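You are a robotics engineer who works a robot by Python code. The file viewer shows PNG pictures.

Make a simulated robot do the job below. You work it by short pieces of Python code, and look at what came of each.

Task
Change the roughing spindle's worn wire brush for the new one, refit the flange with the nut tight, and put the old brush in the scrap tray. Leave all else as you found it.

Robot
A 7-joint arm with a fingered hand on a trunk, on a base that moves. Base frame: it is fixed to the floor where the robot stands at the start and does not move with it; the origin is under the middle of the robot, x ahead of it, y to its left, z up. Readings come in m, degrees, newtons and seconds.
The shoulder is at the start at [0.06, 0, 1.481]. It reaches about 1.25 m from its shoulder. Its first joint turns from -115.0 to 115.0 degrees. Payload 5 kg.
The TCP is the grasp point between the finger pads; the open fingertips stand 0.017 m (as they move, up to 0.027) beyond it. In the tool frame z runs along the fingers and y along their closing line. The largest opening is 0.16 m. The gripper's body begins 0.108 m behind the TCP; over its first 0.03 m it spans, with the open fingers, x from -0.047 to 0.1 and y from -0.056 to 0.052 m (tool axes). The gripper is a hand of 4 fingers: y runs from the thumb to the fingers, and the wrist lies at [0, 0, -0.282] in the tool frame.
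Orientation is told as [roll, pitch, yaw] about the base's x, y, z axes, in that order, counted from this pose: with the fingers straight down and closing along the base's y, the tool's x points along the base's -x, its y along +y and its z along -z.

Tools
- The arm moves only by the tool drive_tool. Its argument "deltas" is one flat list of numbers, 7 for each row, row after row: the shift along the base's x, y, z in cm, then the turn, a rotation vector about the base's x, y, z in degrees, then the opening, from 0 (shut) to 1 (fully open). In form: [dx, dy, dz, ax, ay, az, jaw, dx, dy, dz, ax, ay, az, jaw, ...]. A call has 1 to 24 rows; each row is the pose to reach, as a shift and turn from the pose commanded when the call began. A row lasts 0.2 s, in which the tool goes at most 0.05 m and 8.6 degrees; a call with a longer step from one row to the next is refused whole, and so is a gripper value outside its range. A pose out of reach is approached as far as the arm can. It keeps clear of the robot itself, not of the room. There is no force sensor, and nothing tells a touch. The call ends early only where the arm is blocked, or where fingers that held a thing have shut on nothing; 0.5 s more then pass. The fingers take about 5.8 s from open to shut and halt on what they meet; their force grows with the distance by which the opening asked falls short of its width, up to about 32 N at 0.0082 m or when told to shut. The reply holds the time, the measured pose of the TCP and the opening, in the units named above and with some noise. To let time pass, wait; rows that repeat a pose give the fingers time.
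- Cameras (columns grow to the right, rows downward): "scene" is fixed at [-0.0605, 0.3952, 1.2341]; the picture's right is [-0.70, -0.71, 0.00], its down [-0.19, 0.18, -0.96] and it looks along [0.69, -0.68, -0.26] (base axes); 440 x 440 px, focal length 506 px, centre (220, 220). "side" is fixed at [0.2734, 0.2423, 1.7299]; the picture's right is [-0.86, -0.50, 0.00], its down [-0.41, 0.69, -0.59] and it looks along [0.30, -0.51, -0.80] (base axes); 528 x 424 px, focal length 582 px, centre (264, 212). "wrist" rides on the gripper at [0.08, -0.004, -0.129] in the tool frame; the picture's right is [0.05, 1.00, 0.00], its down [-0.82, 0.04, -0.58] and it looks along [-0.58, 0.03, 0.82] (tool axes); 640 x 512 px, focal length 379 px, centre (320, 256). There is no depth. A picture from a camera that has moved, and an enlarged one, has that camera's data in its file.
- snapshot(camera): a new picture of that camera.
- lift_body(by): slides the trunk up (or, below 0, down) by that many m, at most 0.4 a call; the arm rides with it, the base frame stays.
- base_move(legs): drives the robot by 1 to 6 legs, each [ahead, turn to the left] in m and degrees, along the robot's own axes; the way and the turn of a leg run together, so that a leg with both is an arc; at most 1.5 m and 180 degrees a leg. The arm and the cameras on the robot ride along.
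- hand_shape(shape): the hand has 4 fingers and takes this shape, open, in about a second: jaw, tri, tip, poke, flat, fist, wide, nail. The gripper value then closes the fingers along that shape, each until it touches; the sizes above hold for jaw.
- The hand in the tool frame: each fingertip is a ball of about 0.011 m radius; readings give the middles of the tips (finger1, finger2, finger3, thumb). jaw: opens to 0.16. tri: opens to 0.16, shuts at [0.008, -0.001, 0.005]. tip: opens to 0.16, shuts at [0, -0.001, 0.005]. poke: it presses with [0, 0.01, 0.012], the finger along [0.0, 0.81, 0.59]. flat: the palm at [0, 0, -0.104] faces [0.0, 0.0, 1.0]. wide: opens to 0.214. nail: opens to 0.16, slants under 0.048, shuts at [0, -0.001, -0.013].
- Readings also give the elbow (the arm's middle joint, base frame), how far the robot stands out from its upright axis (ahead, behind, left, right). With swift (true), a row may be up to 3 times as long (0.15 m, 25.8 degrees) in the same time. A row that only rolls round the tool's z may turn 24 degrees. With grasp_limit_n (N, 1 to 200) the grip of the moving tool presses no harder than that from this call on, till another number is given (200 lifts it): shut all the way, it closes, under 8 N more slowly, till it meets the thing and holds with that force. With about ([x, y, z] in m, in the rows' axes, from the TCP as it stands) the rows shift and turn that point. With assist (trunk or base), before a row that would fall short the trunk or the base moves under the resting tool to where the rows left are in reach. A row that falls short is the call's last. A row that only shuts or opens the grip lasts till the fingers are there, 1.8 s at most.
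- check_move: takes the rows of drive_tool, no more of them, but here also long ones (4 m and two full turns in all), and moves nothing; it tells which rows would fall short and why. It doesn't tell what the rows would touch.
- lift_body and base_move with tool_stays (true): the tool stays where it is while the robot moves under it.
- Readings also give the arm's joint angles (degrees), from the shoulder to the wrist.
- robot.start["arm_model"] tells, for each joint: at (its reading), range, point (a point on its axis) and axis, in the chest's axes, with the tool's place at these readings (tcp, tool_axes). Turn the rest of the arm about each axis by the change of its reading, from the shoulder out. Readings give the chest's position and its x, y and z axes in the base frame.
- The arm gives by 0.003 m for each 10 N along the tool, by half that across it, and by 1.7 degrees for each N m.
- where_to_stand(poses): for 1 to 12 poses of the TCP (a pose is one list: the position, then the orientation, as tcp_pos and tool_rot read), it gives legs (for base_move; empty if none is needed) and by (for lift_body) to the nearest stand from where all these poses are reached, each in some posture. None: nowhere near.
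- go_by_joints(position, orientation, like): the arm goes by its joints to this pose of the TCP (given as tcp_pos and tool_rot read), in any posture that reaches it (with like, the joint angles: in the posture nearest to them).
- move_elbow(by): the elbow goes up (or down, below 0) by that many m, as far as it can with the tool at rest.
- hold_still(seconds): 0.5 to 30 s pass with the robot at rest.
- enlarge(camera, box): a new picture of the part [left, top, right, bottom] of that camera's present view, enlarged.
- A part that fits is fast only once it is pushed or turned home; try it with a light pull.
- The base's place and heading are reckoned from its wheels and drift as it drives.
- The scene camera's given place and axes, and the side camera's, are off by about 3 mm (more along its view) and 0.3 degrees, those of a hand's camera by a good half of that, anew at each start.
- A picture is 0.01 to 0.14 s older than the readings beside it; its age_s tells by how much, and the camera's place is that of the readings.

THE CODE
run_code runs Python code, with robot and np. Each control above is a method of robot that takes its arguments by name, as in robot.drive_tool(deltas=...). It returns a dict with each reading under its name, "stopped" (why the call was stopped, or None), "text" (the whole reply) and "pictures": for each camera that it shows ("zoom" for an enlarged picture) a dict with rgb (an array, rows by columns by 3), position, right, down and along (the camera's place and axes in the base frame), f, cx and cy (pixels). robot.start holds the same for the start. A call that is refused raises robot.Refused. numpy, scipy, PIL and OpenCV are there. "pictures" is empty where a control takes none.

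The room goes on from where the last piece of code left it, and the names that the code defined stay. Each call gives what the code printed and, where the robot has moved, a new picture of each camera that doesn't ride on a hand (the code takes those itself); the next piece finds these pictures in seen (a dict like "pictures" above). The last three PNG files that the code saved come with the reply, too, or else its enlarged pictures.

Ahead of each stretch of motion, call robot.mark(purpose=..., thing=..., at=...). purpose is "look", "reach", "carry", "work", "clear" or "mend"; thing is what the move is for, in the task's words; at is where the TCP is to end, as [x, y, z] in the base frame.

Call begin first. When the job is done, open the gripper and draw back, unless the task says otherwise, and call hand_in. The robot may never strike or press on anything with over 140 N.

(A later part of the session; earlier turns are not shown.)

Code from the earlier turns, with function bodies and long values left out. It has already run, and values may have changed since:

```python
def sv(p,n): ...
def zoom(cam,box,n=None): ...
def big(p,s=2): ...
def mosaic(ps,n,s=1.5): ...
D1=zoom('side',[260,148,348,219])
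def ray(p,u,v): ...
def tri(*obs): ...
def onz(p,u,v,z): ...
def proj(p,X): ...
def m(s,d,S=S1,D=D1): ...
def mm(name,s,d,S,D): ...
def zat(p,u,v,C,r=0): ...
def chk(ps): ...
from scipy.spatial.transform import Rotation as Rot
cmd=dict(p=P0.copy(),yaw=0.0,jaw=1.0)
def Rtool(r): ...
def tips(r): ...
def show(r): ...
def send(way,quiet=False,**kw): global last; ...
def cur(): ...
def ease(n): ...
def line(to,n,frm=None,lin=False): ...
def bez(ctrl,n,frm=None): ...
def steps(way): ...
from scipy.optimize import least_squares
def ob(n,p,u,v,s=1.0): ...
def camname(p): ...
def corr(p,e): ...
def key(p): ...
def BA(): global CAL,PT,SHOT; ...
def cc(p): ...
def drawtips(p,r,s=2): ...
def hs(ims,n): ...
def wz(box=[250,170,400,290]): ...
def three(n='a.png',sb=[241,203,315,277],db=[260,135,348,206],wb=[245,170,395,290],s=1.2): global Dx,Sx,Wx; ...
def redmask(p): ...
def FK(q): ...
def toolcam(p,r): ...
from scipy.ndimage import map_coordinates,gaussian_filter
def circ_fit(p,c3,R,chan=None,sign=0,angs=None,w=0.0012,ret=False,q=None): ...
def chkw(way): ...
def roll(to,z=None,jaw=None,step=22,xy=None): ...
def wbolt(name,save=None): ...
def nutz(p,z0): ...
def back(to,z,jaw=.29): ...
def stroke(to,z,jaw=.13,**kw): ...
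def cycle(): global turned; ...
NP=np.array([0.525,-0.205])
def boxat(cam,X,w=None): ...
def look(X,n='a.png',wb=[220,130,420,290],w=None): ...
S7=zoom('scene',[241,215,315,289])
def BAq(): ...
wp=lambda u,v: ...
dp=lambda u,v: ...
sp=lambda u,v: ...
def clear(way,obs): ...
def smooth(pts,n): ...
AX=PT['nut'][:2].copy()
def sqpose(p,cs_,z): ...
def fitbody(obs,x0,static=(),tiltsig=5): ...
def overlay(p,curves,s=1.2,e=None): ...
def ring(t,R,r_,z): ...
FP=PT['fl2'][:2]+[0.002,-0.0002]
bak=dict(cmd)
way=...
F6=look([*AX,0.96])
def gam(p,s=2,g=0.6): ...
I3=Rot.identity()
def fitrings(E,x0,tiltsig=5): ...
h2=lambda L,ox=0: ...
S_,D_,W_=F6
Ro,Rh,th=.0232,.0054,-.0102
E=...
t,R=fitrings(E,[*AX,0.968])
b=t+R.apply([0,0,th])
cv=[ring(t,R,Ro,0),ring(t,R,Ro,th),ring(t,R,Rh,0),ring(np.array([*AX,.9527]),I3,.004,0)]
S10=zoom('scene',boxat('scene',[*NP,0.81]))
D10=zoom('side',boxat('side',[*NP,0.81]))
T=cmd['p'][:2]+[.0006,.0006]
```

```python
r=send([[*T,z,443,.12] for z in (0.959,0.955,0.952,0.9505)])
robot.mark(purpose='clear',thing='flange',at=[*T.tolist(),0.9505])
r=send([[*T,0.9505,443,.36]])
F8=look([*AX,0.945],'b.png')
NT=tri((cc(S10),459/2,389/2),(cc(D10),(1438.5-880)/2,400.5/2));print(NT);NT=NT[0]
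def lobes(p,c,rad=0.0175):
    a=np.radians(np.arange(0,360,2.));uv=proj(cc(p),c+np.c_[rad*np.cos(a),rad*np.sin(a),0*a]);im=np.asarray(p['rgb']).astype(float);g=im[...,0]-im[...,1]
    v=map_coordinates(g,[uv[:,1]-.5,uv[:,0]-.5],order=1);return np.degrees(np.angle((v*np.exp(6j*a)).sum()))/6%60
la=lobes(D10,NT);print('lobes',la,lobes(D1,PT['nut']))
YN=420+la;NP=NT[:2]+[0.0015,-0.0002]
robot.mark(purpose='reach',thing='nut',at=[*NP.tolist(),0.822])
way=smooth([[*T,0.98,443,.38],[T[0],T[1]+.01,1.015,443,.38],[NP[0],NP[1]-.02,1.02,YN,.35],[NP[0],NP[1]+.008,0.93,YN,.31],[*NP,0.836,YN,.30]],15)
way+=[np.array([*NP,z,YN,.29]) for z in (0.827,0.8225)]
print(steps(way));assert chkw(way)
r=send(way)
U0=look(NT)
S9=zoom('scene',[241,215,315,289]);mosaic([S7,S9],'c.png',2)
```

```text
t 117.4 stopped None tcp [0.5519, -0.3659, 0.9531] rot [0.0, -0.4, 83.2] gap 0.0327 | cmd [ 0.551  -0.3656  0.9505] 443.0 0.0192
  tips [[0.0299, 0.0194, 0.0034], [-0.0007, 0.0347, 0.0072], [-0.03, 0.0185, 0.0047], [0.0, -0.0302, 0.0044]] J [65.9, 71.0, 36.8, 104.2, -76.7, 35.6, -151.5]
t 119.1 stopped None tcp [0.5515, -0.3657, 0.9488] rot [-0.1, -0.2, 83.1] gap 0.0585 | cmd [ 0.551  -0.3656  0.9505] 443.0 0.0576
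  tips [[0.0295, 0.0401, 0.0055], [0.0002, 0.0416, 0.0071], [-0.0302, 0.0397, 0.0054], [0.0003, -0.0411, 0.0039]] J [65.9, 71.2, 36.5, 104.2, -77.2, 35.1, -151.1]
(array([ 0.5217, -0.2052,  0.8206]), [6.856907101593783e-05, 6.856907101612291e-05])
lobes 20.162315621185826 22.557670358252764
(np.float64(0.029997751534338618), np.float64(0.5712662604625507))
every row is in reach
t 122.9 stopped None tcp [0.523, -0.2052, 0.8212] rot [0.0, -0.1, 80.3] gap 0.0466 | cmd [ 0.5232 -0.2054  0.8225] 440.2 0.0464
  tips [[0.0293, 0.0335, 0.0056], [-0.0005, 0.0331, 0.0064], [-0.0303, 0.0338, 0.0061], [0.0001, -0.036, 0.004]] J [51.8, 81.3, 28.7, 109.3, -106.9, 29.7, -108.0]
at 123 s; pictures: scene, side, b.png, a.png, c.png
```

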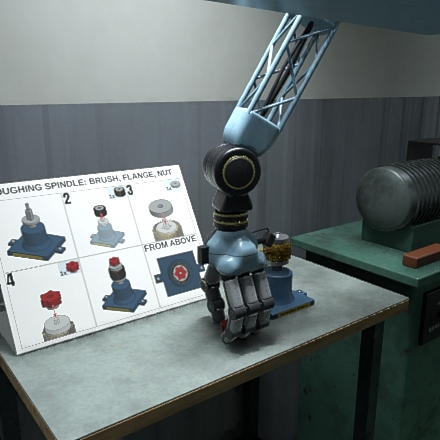

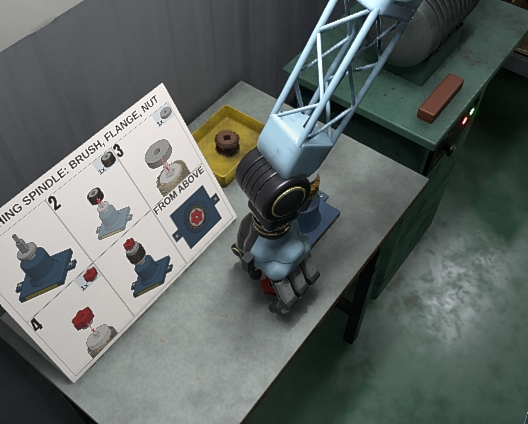

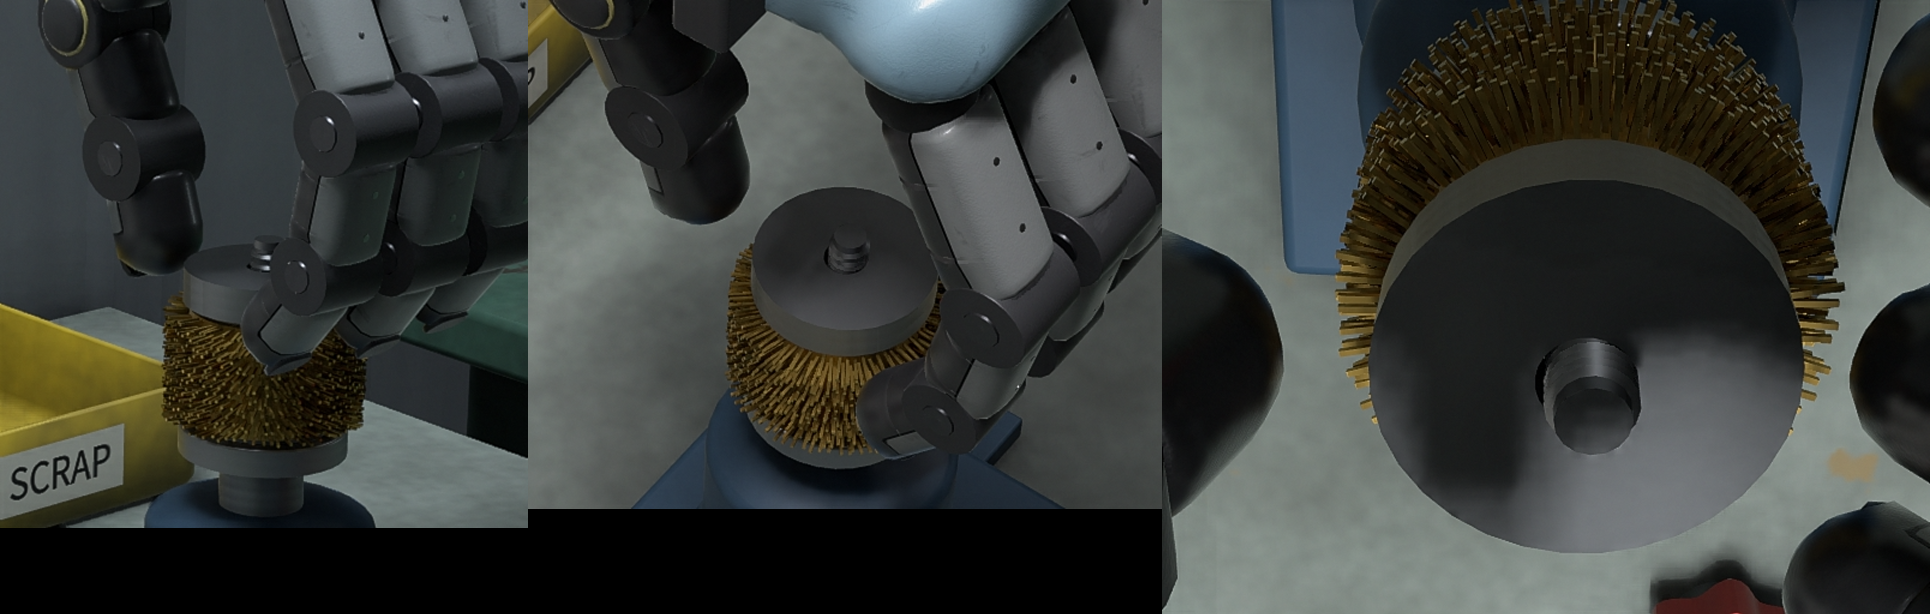

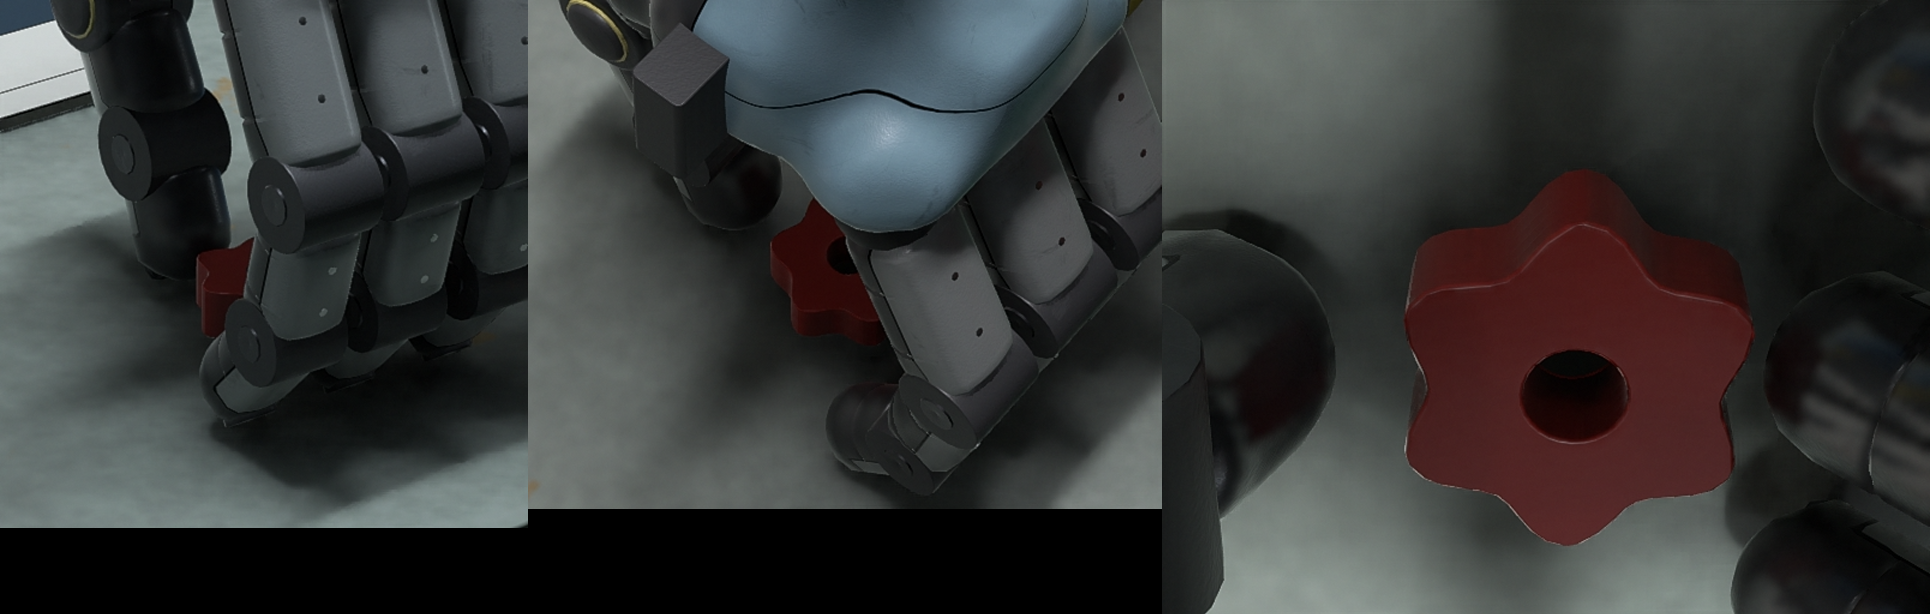

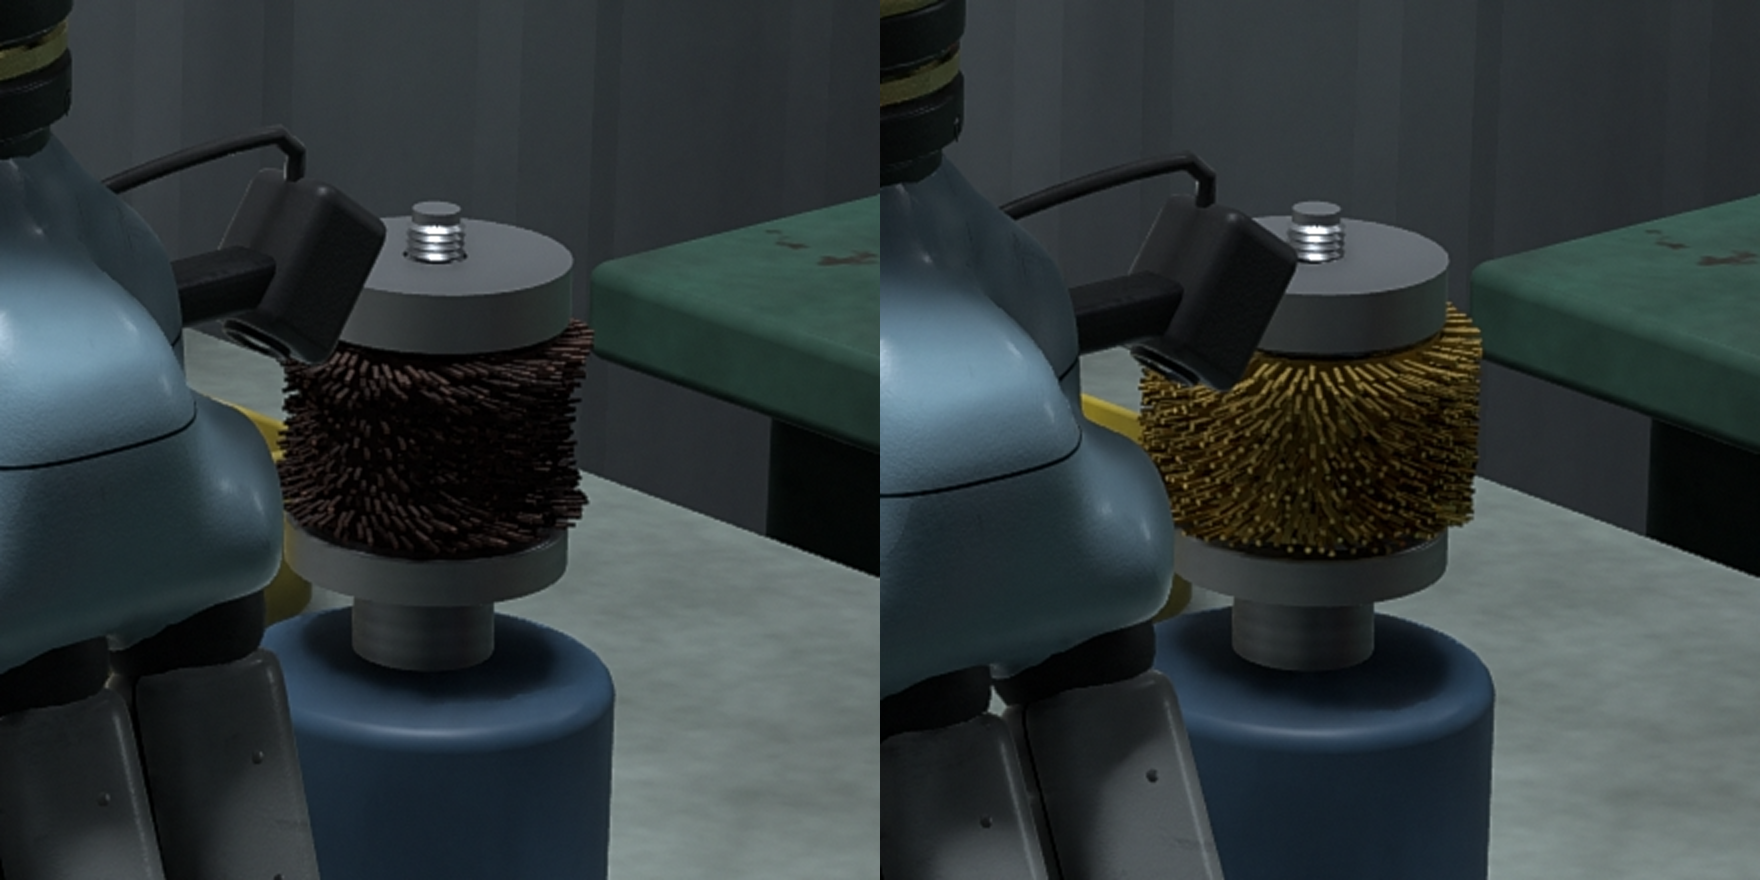

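```python
r=send([[*NP,0.8225,YN,.13]],grasp_limit_n=15)
U1=look(NT,'b.png')
assert 0.018<r['finger_gap']<0.03
T=AX+[0.0017,-0.0002]
robot.mark(purpose='carry',thing='nut',at=[*T.tolist(),0.975])
way=[np.array([*NP,0.8255,YN,.13])]
bak=dict(cmd);cmd['p']=way[0][:3]
way+=smooth([[*NP,0.89,YN,.13],[NP[0],NP[1]+.004,0.97,441,.13],[.535,-.27,1.025,443,.13],[T[0],T[1]+.006,1.02,443,.13],[*T,0.986,443,.13]],15)+[np.array([*T,0.980,443,.13])]
cmd.update(bak);print(steps(way));assert chkw(way)
r=send(way)
U2=look([*AX,0.96])
hs([gam(Sx),gam(Dx)],'a.png');hs([gam(Wx)],'c.png')
```

```text
t 124.4 stopped None tcp [0.5231, -0.2054, 0.8216] rot [0.0, -0.1, 80.3] gap 0.0252 | cmd [ 0.5232 -0.2054  0.8225] 440.2 0.0208
  tips [[0.0303, 0.0171, 0.0037], [0.0002, 0.0282, 0.0068], [-0.03, 0.0172, 0.0039], [0.0003, -0.0233, 0.0036]] J [51.8, 81.3, 28.7, 109.4, -107.0, 29.7, -108.0]
(np.float64(0.028743296061907977), np.float64(0.5663502682535295))
every row is in reach
t 128.3 stopped None tcp [0.5505, -0.3659, 0.9795] rot [-0.1, -0.4, 83.1] gap 0.0226 | cmd [ 0.5495 -0.3661  0.98  ] 443.0 0.0208
  tips [[0.0301, 0.0171, 0.0051], [-0.0007, 0.0271, 0.0071], [-0.0293, 0.0173, 0.0053], [0.001, -0.0256, 0.0038]] J [66.6, 68.2, 37.6, 105.9, -74.4, 35.8, -152.8]
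at 128 s; pictures: scene, side, b.png, a.png, c.png
```

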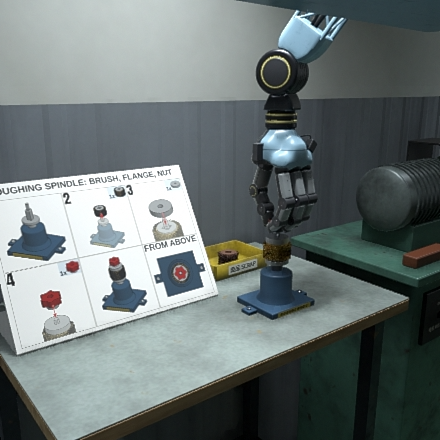

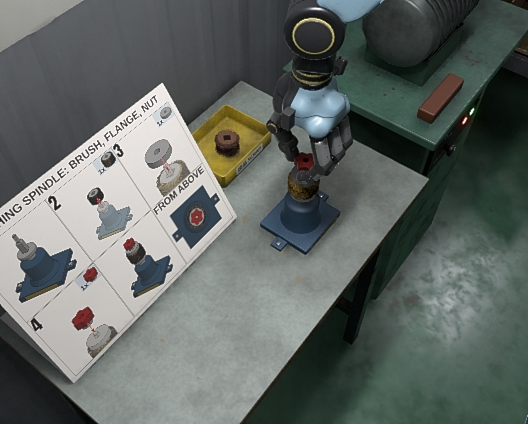

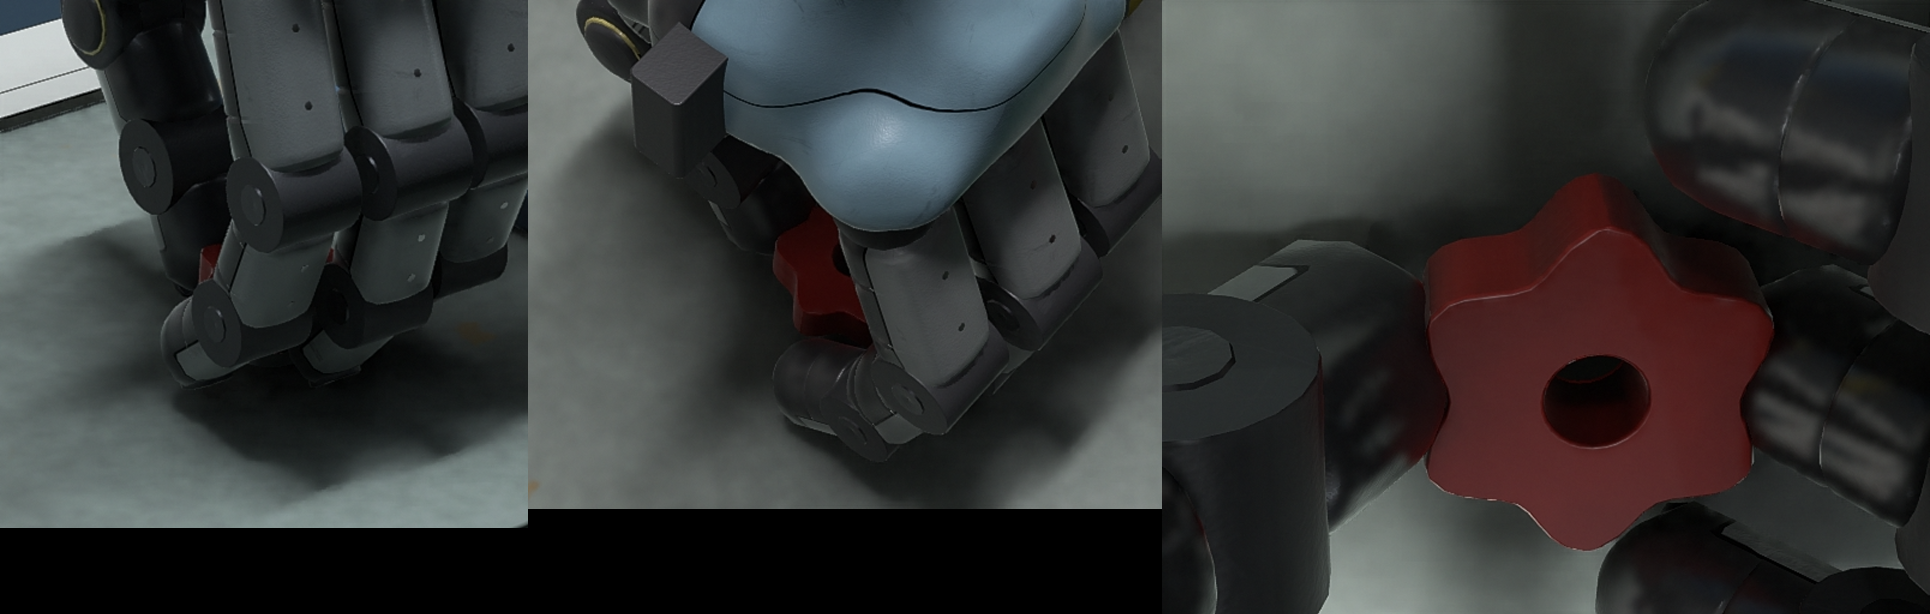

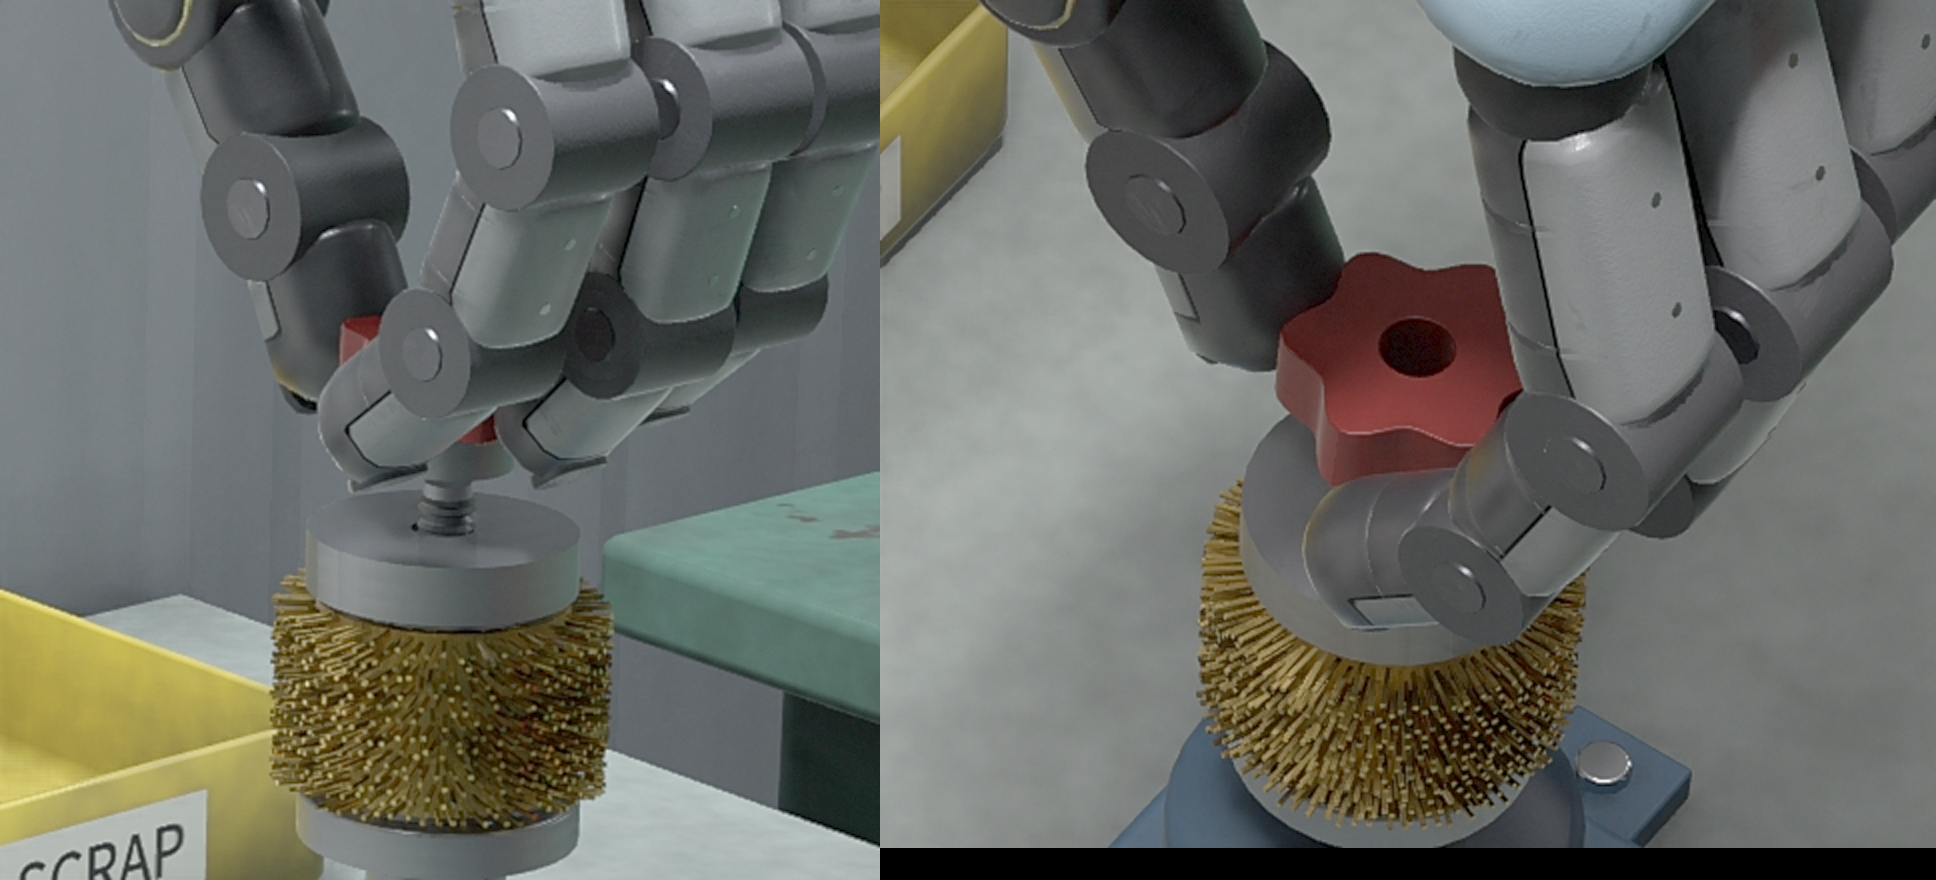

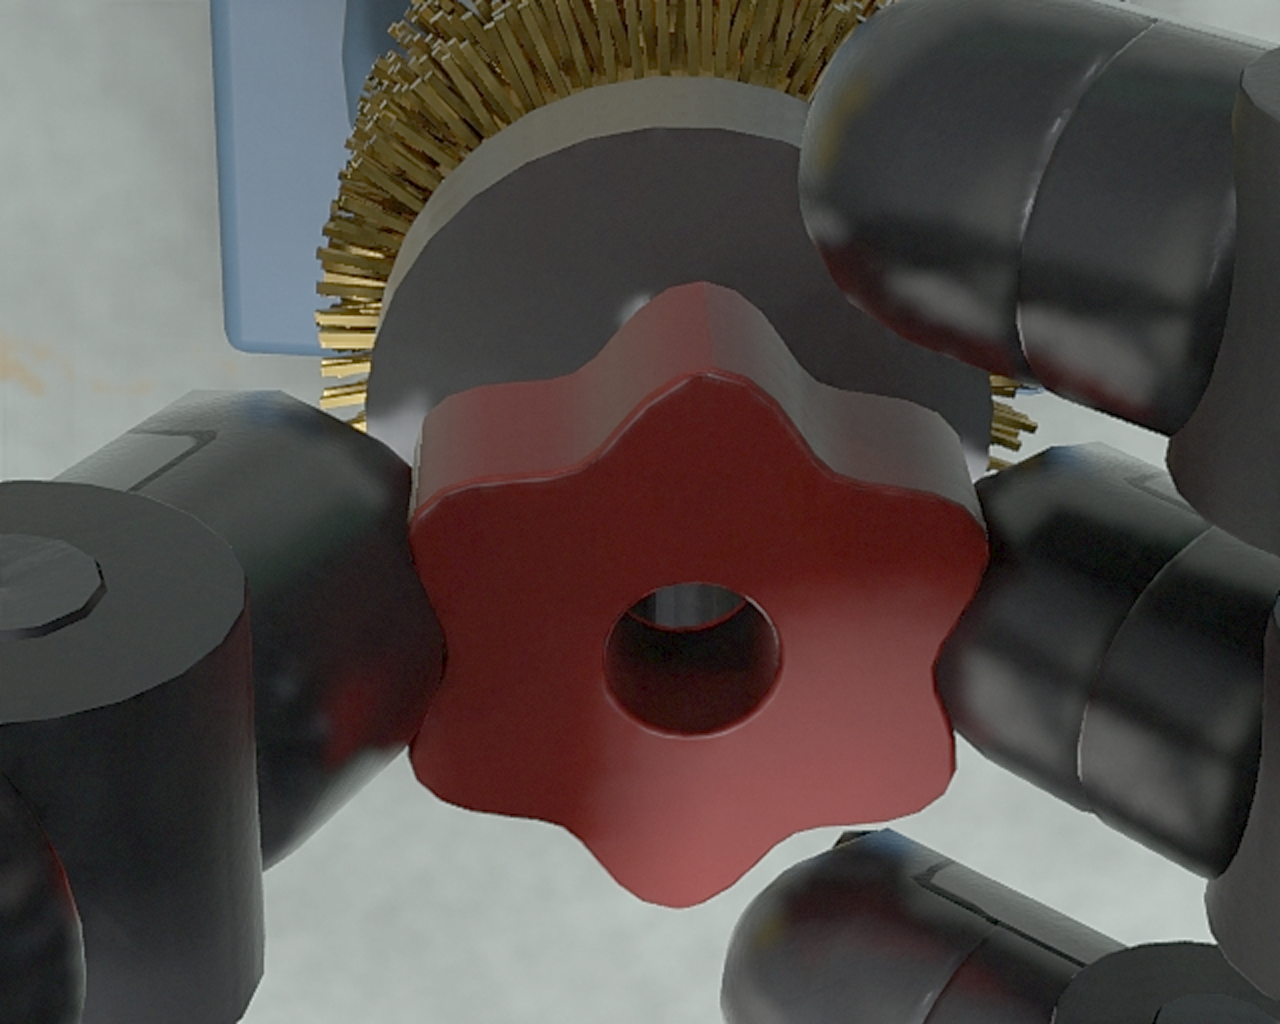

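```python
S_,D_,W_=U2
u,cf,Rf=circ_fit(F8[1],[*AX,0.9448],0.023,None,0,angs=np.arange(-110,125,4));print('flange',(cf[:2]-AX)*1e3,Rf)
Rh=.0055
E=[(S_,.011,-.0217,None,h2([(450,484),(480,482),(505,475),(513,465)])),
(D_,Rh,0,None,h2([(1379,347),(1456,348),(1418,318),(1417,377)],880)),
(W_,Rh,0,None,h2([(604,662),(782,657),(695,582),(690,737)])),(W_,Rh,-.0122,None,h2([(685,631),(640,622),(735,615)])),
(W_,.023,0.9448,cf[:2],h2([(690,127),(560,151),(440,232),(378,350),(790,143),(993,410)]))]
t,R=fitrings(E,[*AX,0.978],3);b=t+R.apply([0,0,-.0217]);print('bottom',b,(b[:2]-AX)*1e3)
cv=[ring(t,R,.011,-.0217),ring(t,R,.0196,0),ring(t,R,.0196,-.0122),ring(t,R,Rh,0),ring(np.array([*AX,.9527]),I3,.004,0)]
hs([overlay(S_,cv,2),overlay(D_,cv,2)],'a.png')
```

```text
flange [0.6826 0.2496] 0.02294737648875148
centre [ 0.548  -0.3668  0.9778] off axis mm [ 0.191  -0.9293] tilt [-0.2112 -2.1894] sd [0.09 0.12 0.13 0.34 0.42] cost 28.61916704995462 30 shot [-0.52 -0.78 -0.41  0.02 -0.06 -0.02  0.  ]
[-2.2 -1.3 -0.6  0.1  0.1 -0.8 -1.2  0.9 -0.6 -0.2 -0.6 -3.5  0.5  0.
 -0.2 -0.6  0.3  0.1  2.1 -1.   2.3]
bottom [ 0.5488 -0.3669  0.9561] [ 1.02   -1.0093]
at 128 s; pictures: a.png
```

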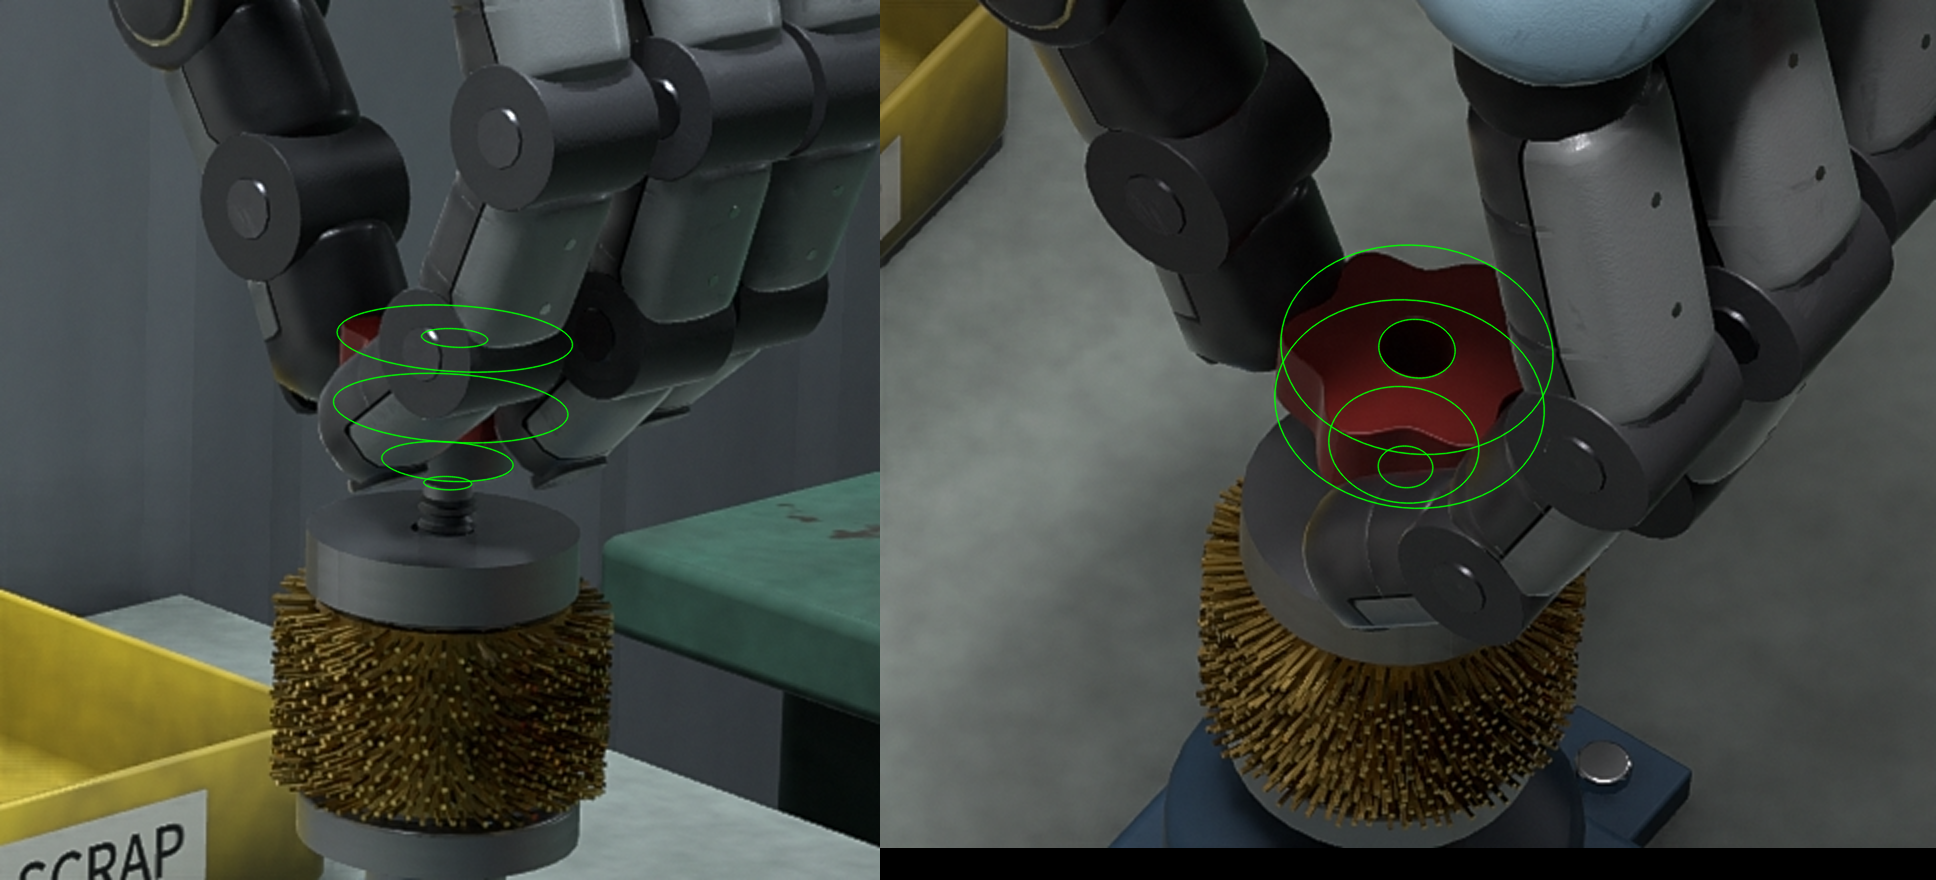

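```python
T=cmd['p'][:2]+[-.0009,.001]
r=send([[*T,z,443,.13] for z in (0.979,0.9775,0.976,0.975,0.9738)])
U3=look([*AX,0.96])
hs([gam(Sx),gam(Dx)],'b.png')
u,c,R_=circ_fit(Dx,[*AX,0.973],0.0055,0,1,w=0.002);print(c,zat(cc(Dx),*u,AX));ZT=nutz(D1,0.9667)
```

```text
t 129.6 stopped None tcp [0.5491, -0.3659, 0.9736] rot [0.0, -0.3, 83.1] gap 0.0227 | cmd [ 0.5486 -0.3651  0.9738] 443.0 0.0208
  tips [[0.0296, 0.0176, 0.0052], [0.0005, 0.0258, 0.0069], [-0.0304, 0.0189, 0.0045], [0.0, -0.0256, 0.0042]] J [66.3, 68.6, 37.0, 105.8, -74.9, 35.3, -152.3]
[ 0.5477 -0.3657  0.973 ] 0.9727419065155403
nut top 0.9667 R 0.0055
at 130 s; pictures: scene, side, a.png, b.png
```

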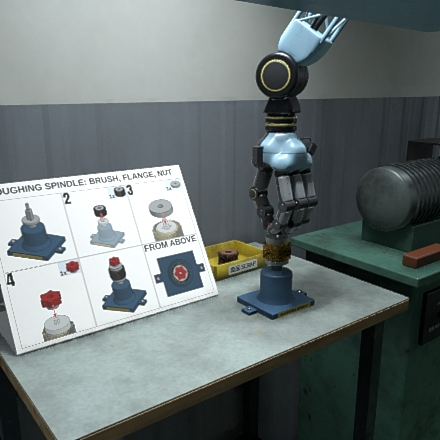

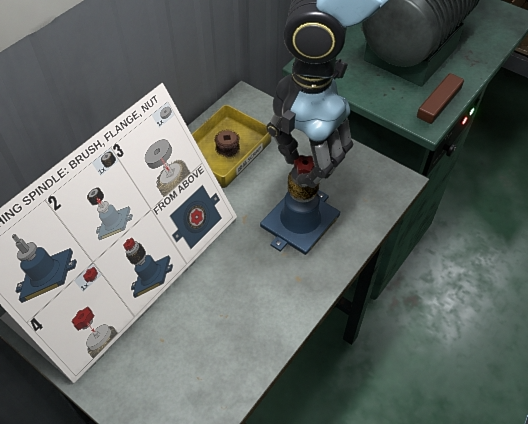

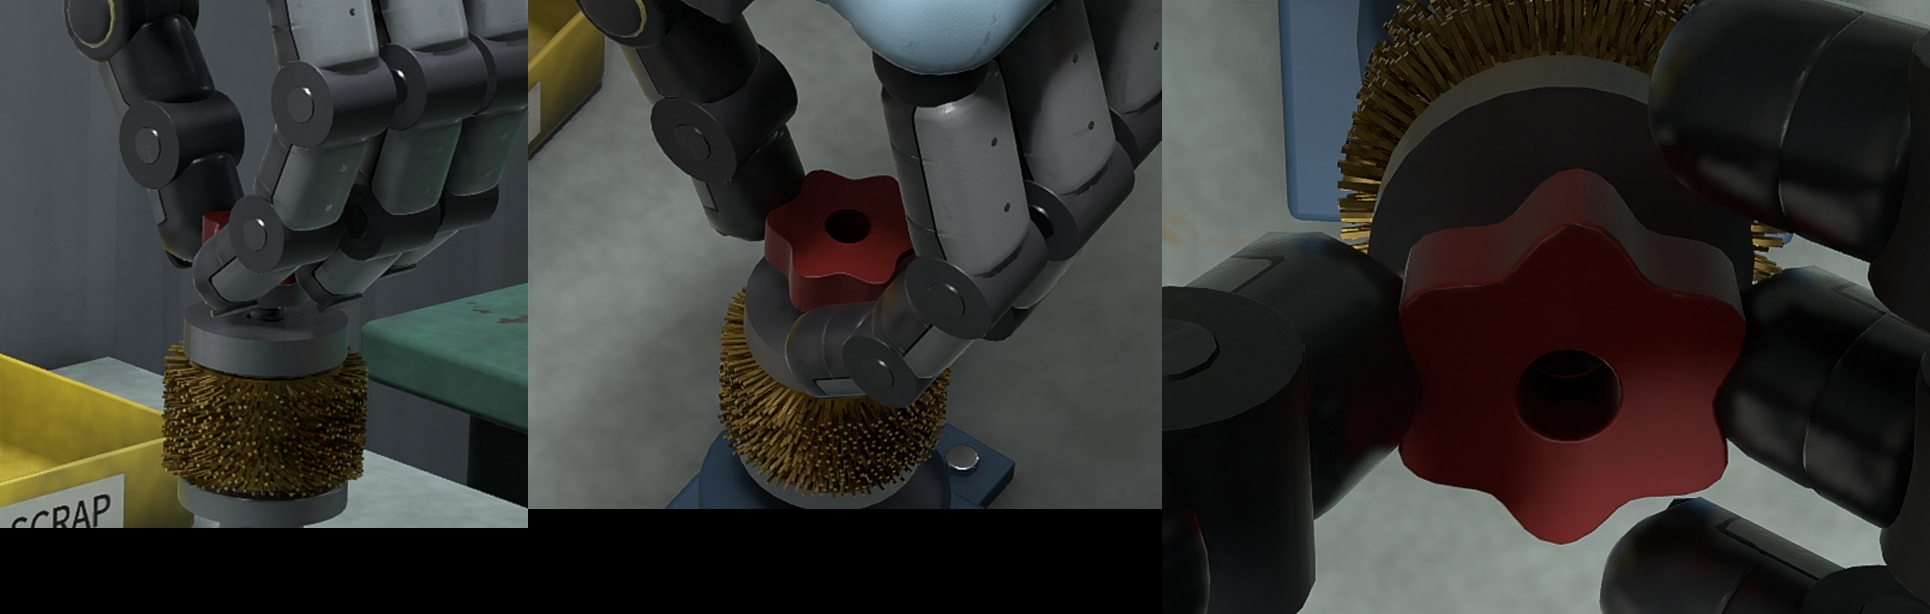

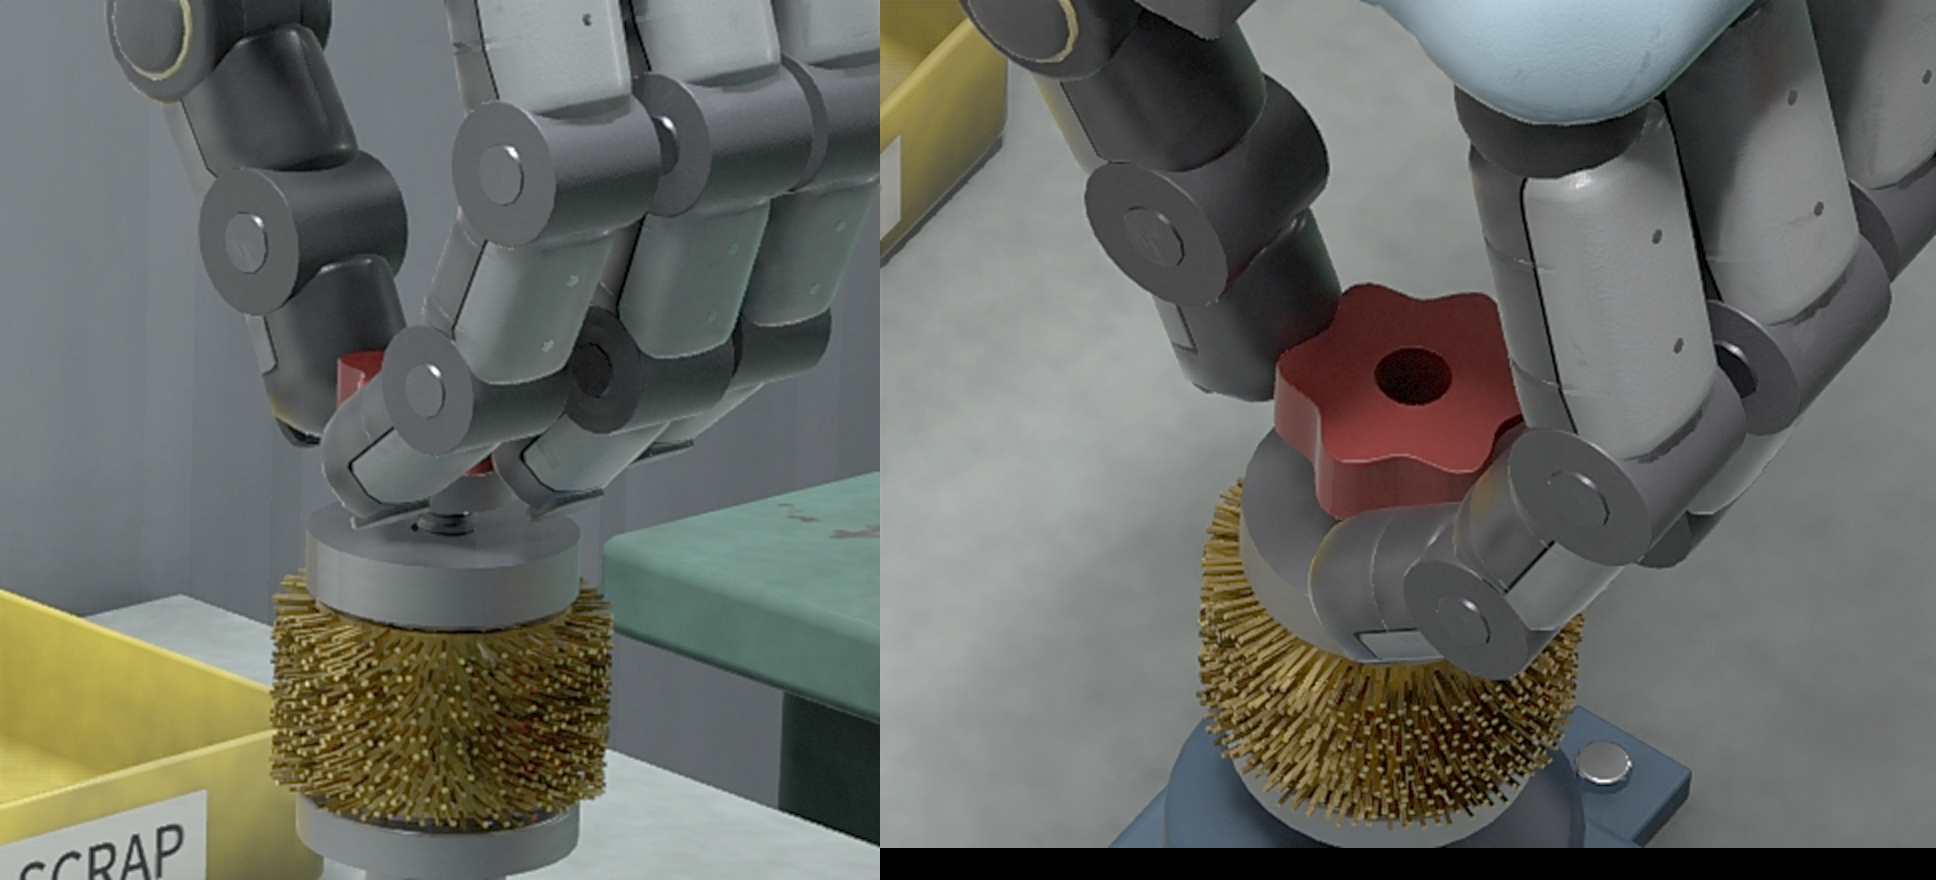

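```python
CX=np.array([0.5471,-0.3653])
robot.mark(purpose='work',thing='nut',at=[*CX.tolist(),0.968])
way=roll(83,0.9722,step=23,xy=CX)
for i,w in enumerate(way): w[:2]=T+(CX-T)*min(1,(i+1)/5)
assert chkw(way)
r=send(way);on=360
U4=three(wb=[220,130,420,290]);z=nutz(Dx,0.9712);print('to go mm',(z-ZT)*1e3,'lobes',lobes(Wx,np.array([*AX,z])))
```

```text
every row is in reach
t 133.5 stopped None tcp [0.5496, -0.3652, 0.9706] rot [-0.1, -0.1, 82.8] gap 0.0231 | cmd [ 0.5471 -0.3653  0.9722] 83.0 0.0208
  tips [[0.0301, 0.0176, 0.0047], [0.0005, 0.0258, 0.0069], [-0.0293, 0.017, 0.0052], [-0.0002, -0.0249, 0.0043]] J [22.2, 61.8, -18.1, 105.7, 50.3, 21.1, 107.9]
nut top 0.97128 R 0.00554
to go mm 4.579430666892037 lobes 22.796058018756785
at 134 s; pictures: scene, side, a.png
```

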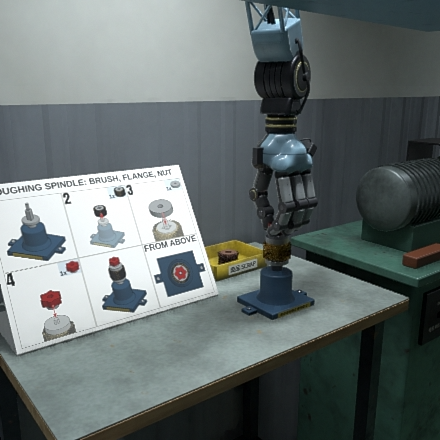

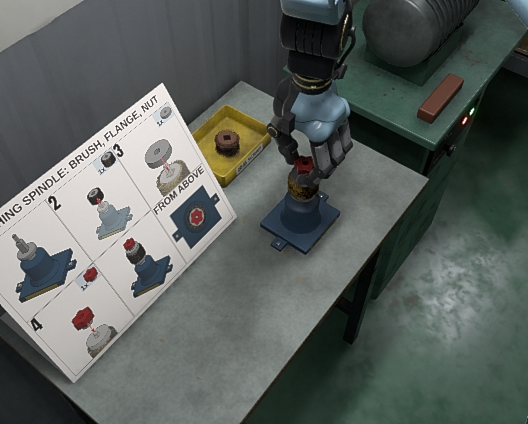

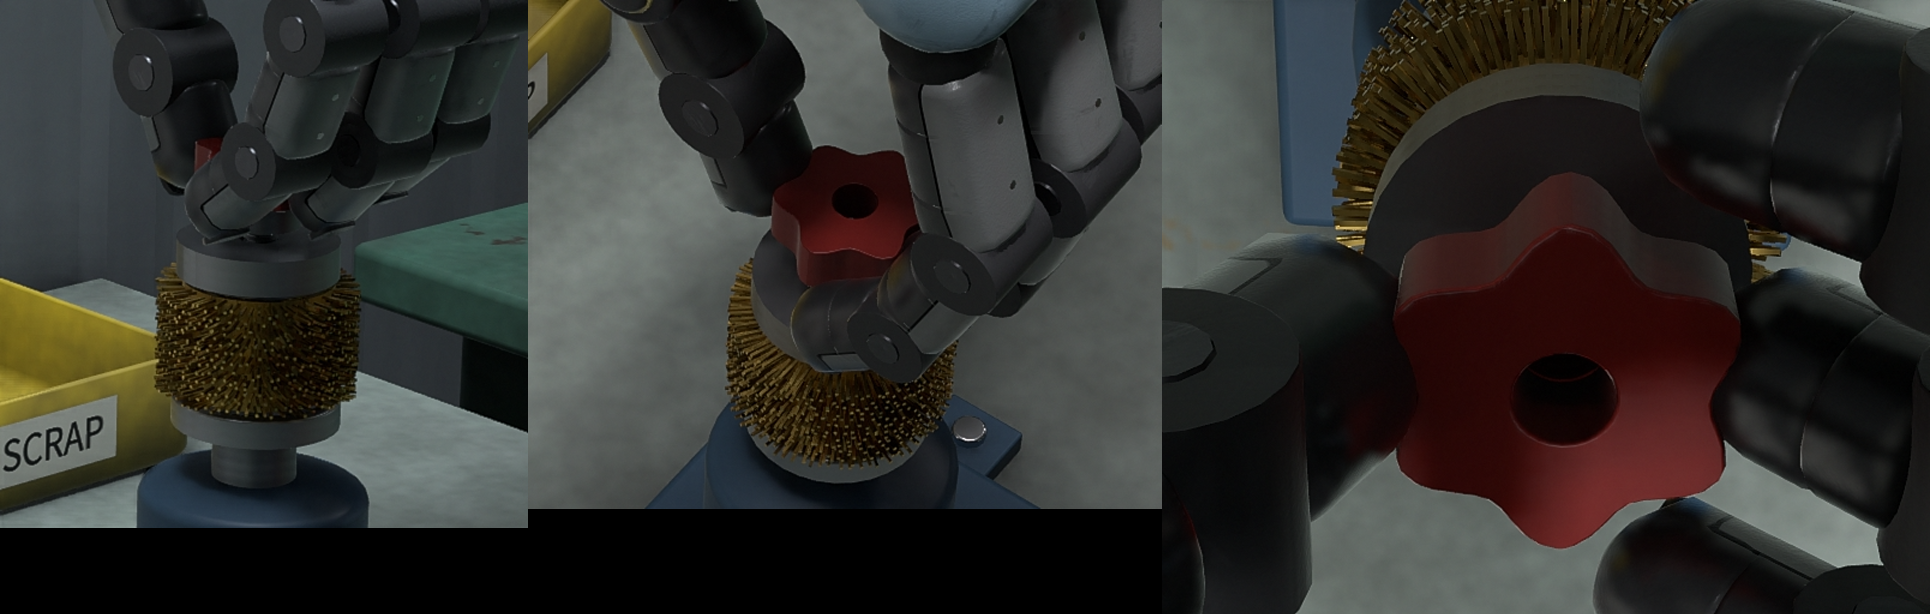

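```python
for k in range(2):
    back(443,z+0.0022)
    r=stroke(83,z+0.0005);on+=360
    three(wb=[220,130,420,290]);z1=nutz(Dx,z-.0015);print('to go mm',(z1-ZT)*1e3,'lobes',lobes(Wx,np.array([*AX,z1])))
    ok=abs(z-z1-.0015)<.0003;z=z1
    if not ok or r['stopped']: break
```

```text
every row is in reach
t 138.8 stopped None tcp [0.5486, -0.3649, 0.9733] rot [-0.1, -0.2, 83.1] gap 0.0467 | cmd [ 0.5471 -0.3653  0.9735] 443.0 0.0464
  tips [[0.0302, 0.0342, 0.0055], [-0.0001, 0.0341, 0.0059], [-0.0299, 0.0331, 0.0057], [0.0004, -0.0359, 0.0045]] J [68.7, 70.4, 40.1, 105.8, -77.9, 38.2, -151.2]
every row is in reach
t 143.6 stopped None tcp [0.5493, -0.366, 0.9715] rot [-0.1, 0.3, 82.5] gap 0.0234 | cmd [ 0.5471 -0.3653  0.9718] 83.0 0.0208
  tips [[0.0296, 0.0151, 0.0035], [-0.0003, 0.0266, 0.0071], [-0.03, 0.0156, 0.0034], [0.001, -0.0252, 0.0034]] J [22.3, 61.6, -17.8, 105.9, 49.8, 20.4, 108.6]
nut top 0.96973 R 0.00553
to go mm 3.0313055924481302 lobes 23.525342020004583
every row is in reach
t 148.8 stopped None tcp [0.5467, -0.3651, 0.9711] rot [-0.1, 0.2, 83.5] gap 0.0471 | cmd [ 0.5471 -0.3653  0.9719] 443.0 0.0464
  tips [[0.0304, 0.033, 0.0061], [-0.0004, 0.0342, 0.0058], [-0.0297, 0.0342, 0.0058], [-0.0004, -0.0362, 0.004]] J [68.6, 70.4, 40.0, 106.0, -78.8, 38.2, -150.6]
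every row is in reach
t 153.6 stopped None tcp [0.5499, -0.3655, 0.9698] rot [-0.2, -0.1, 82.5] gap 0.0238 | cmd [ 0.5471 -0.3653  0.9702] 83.0 0.0208
  tips [[0.0301, 0.0148, 0.004], [0.0004, 0.0271, 0.006], [-0.031, 0.0156, 0.0043], [0.0001, -0.0242, 0.004]] J [23.2, 61.7, -16.8, 105.7, 49.1, 20.1, 108.9]
nut top 0.96828 R 0.0055
to go mm 1.5776040726783735 lobes 25.222664486236784
at 154 s; pictures: scene, side, a.png
```

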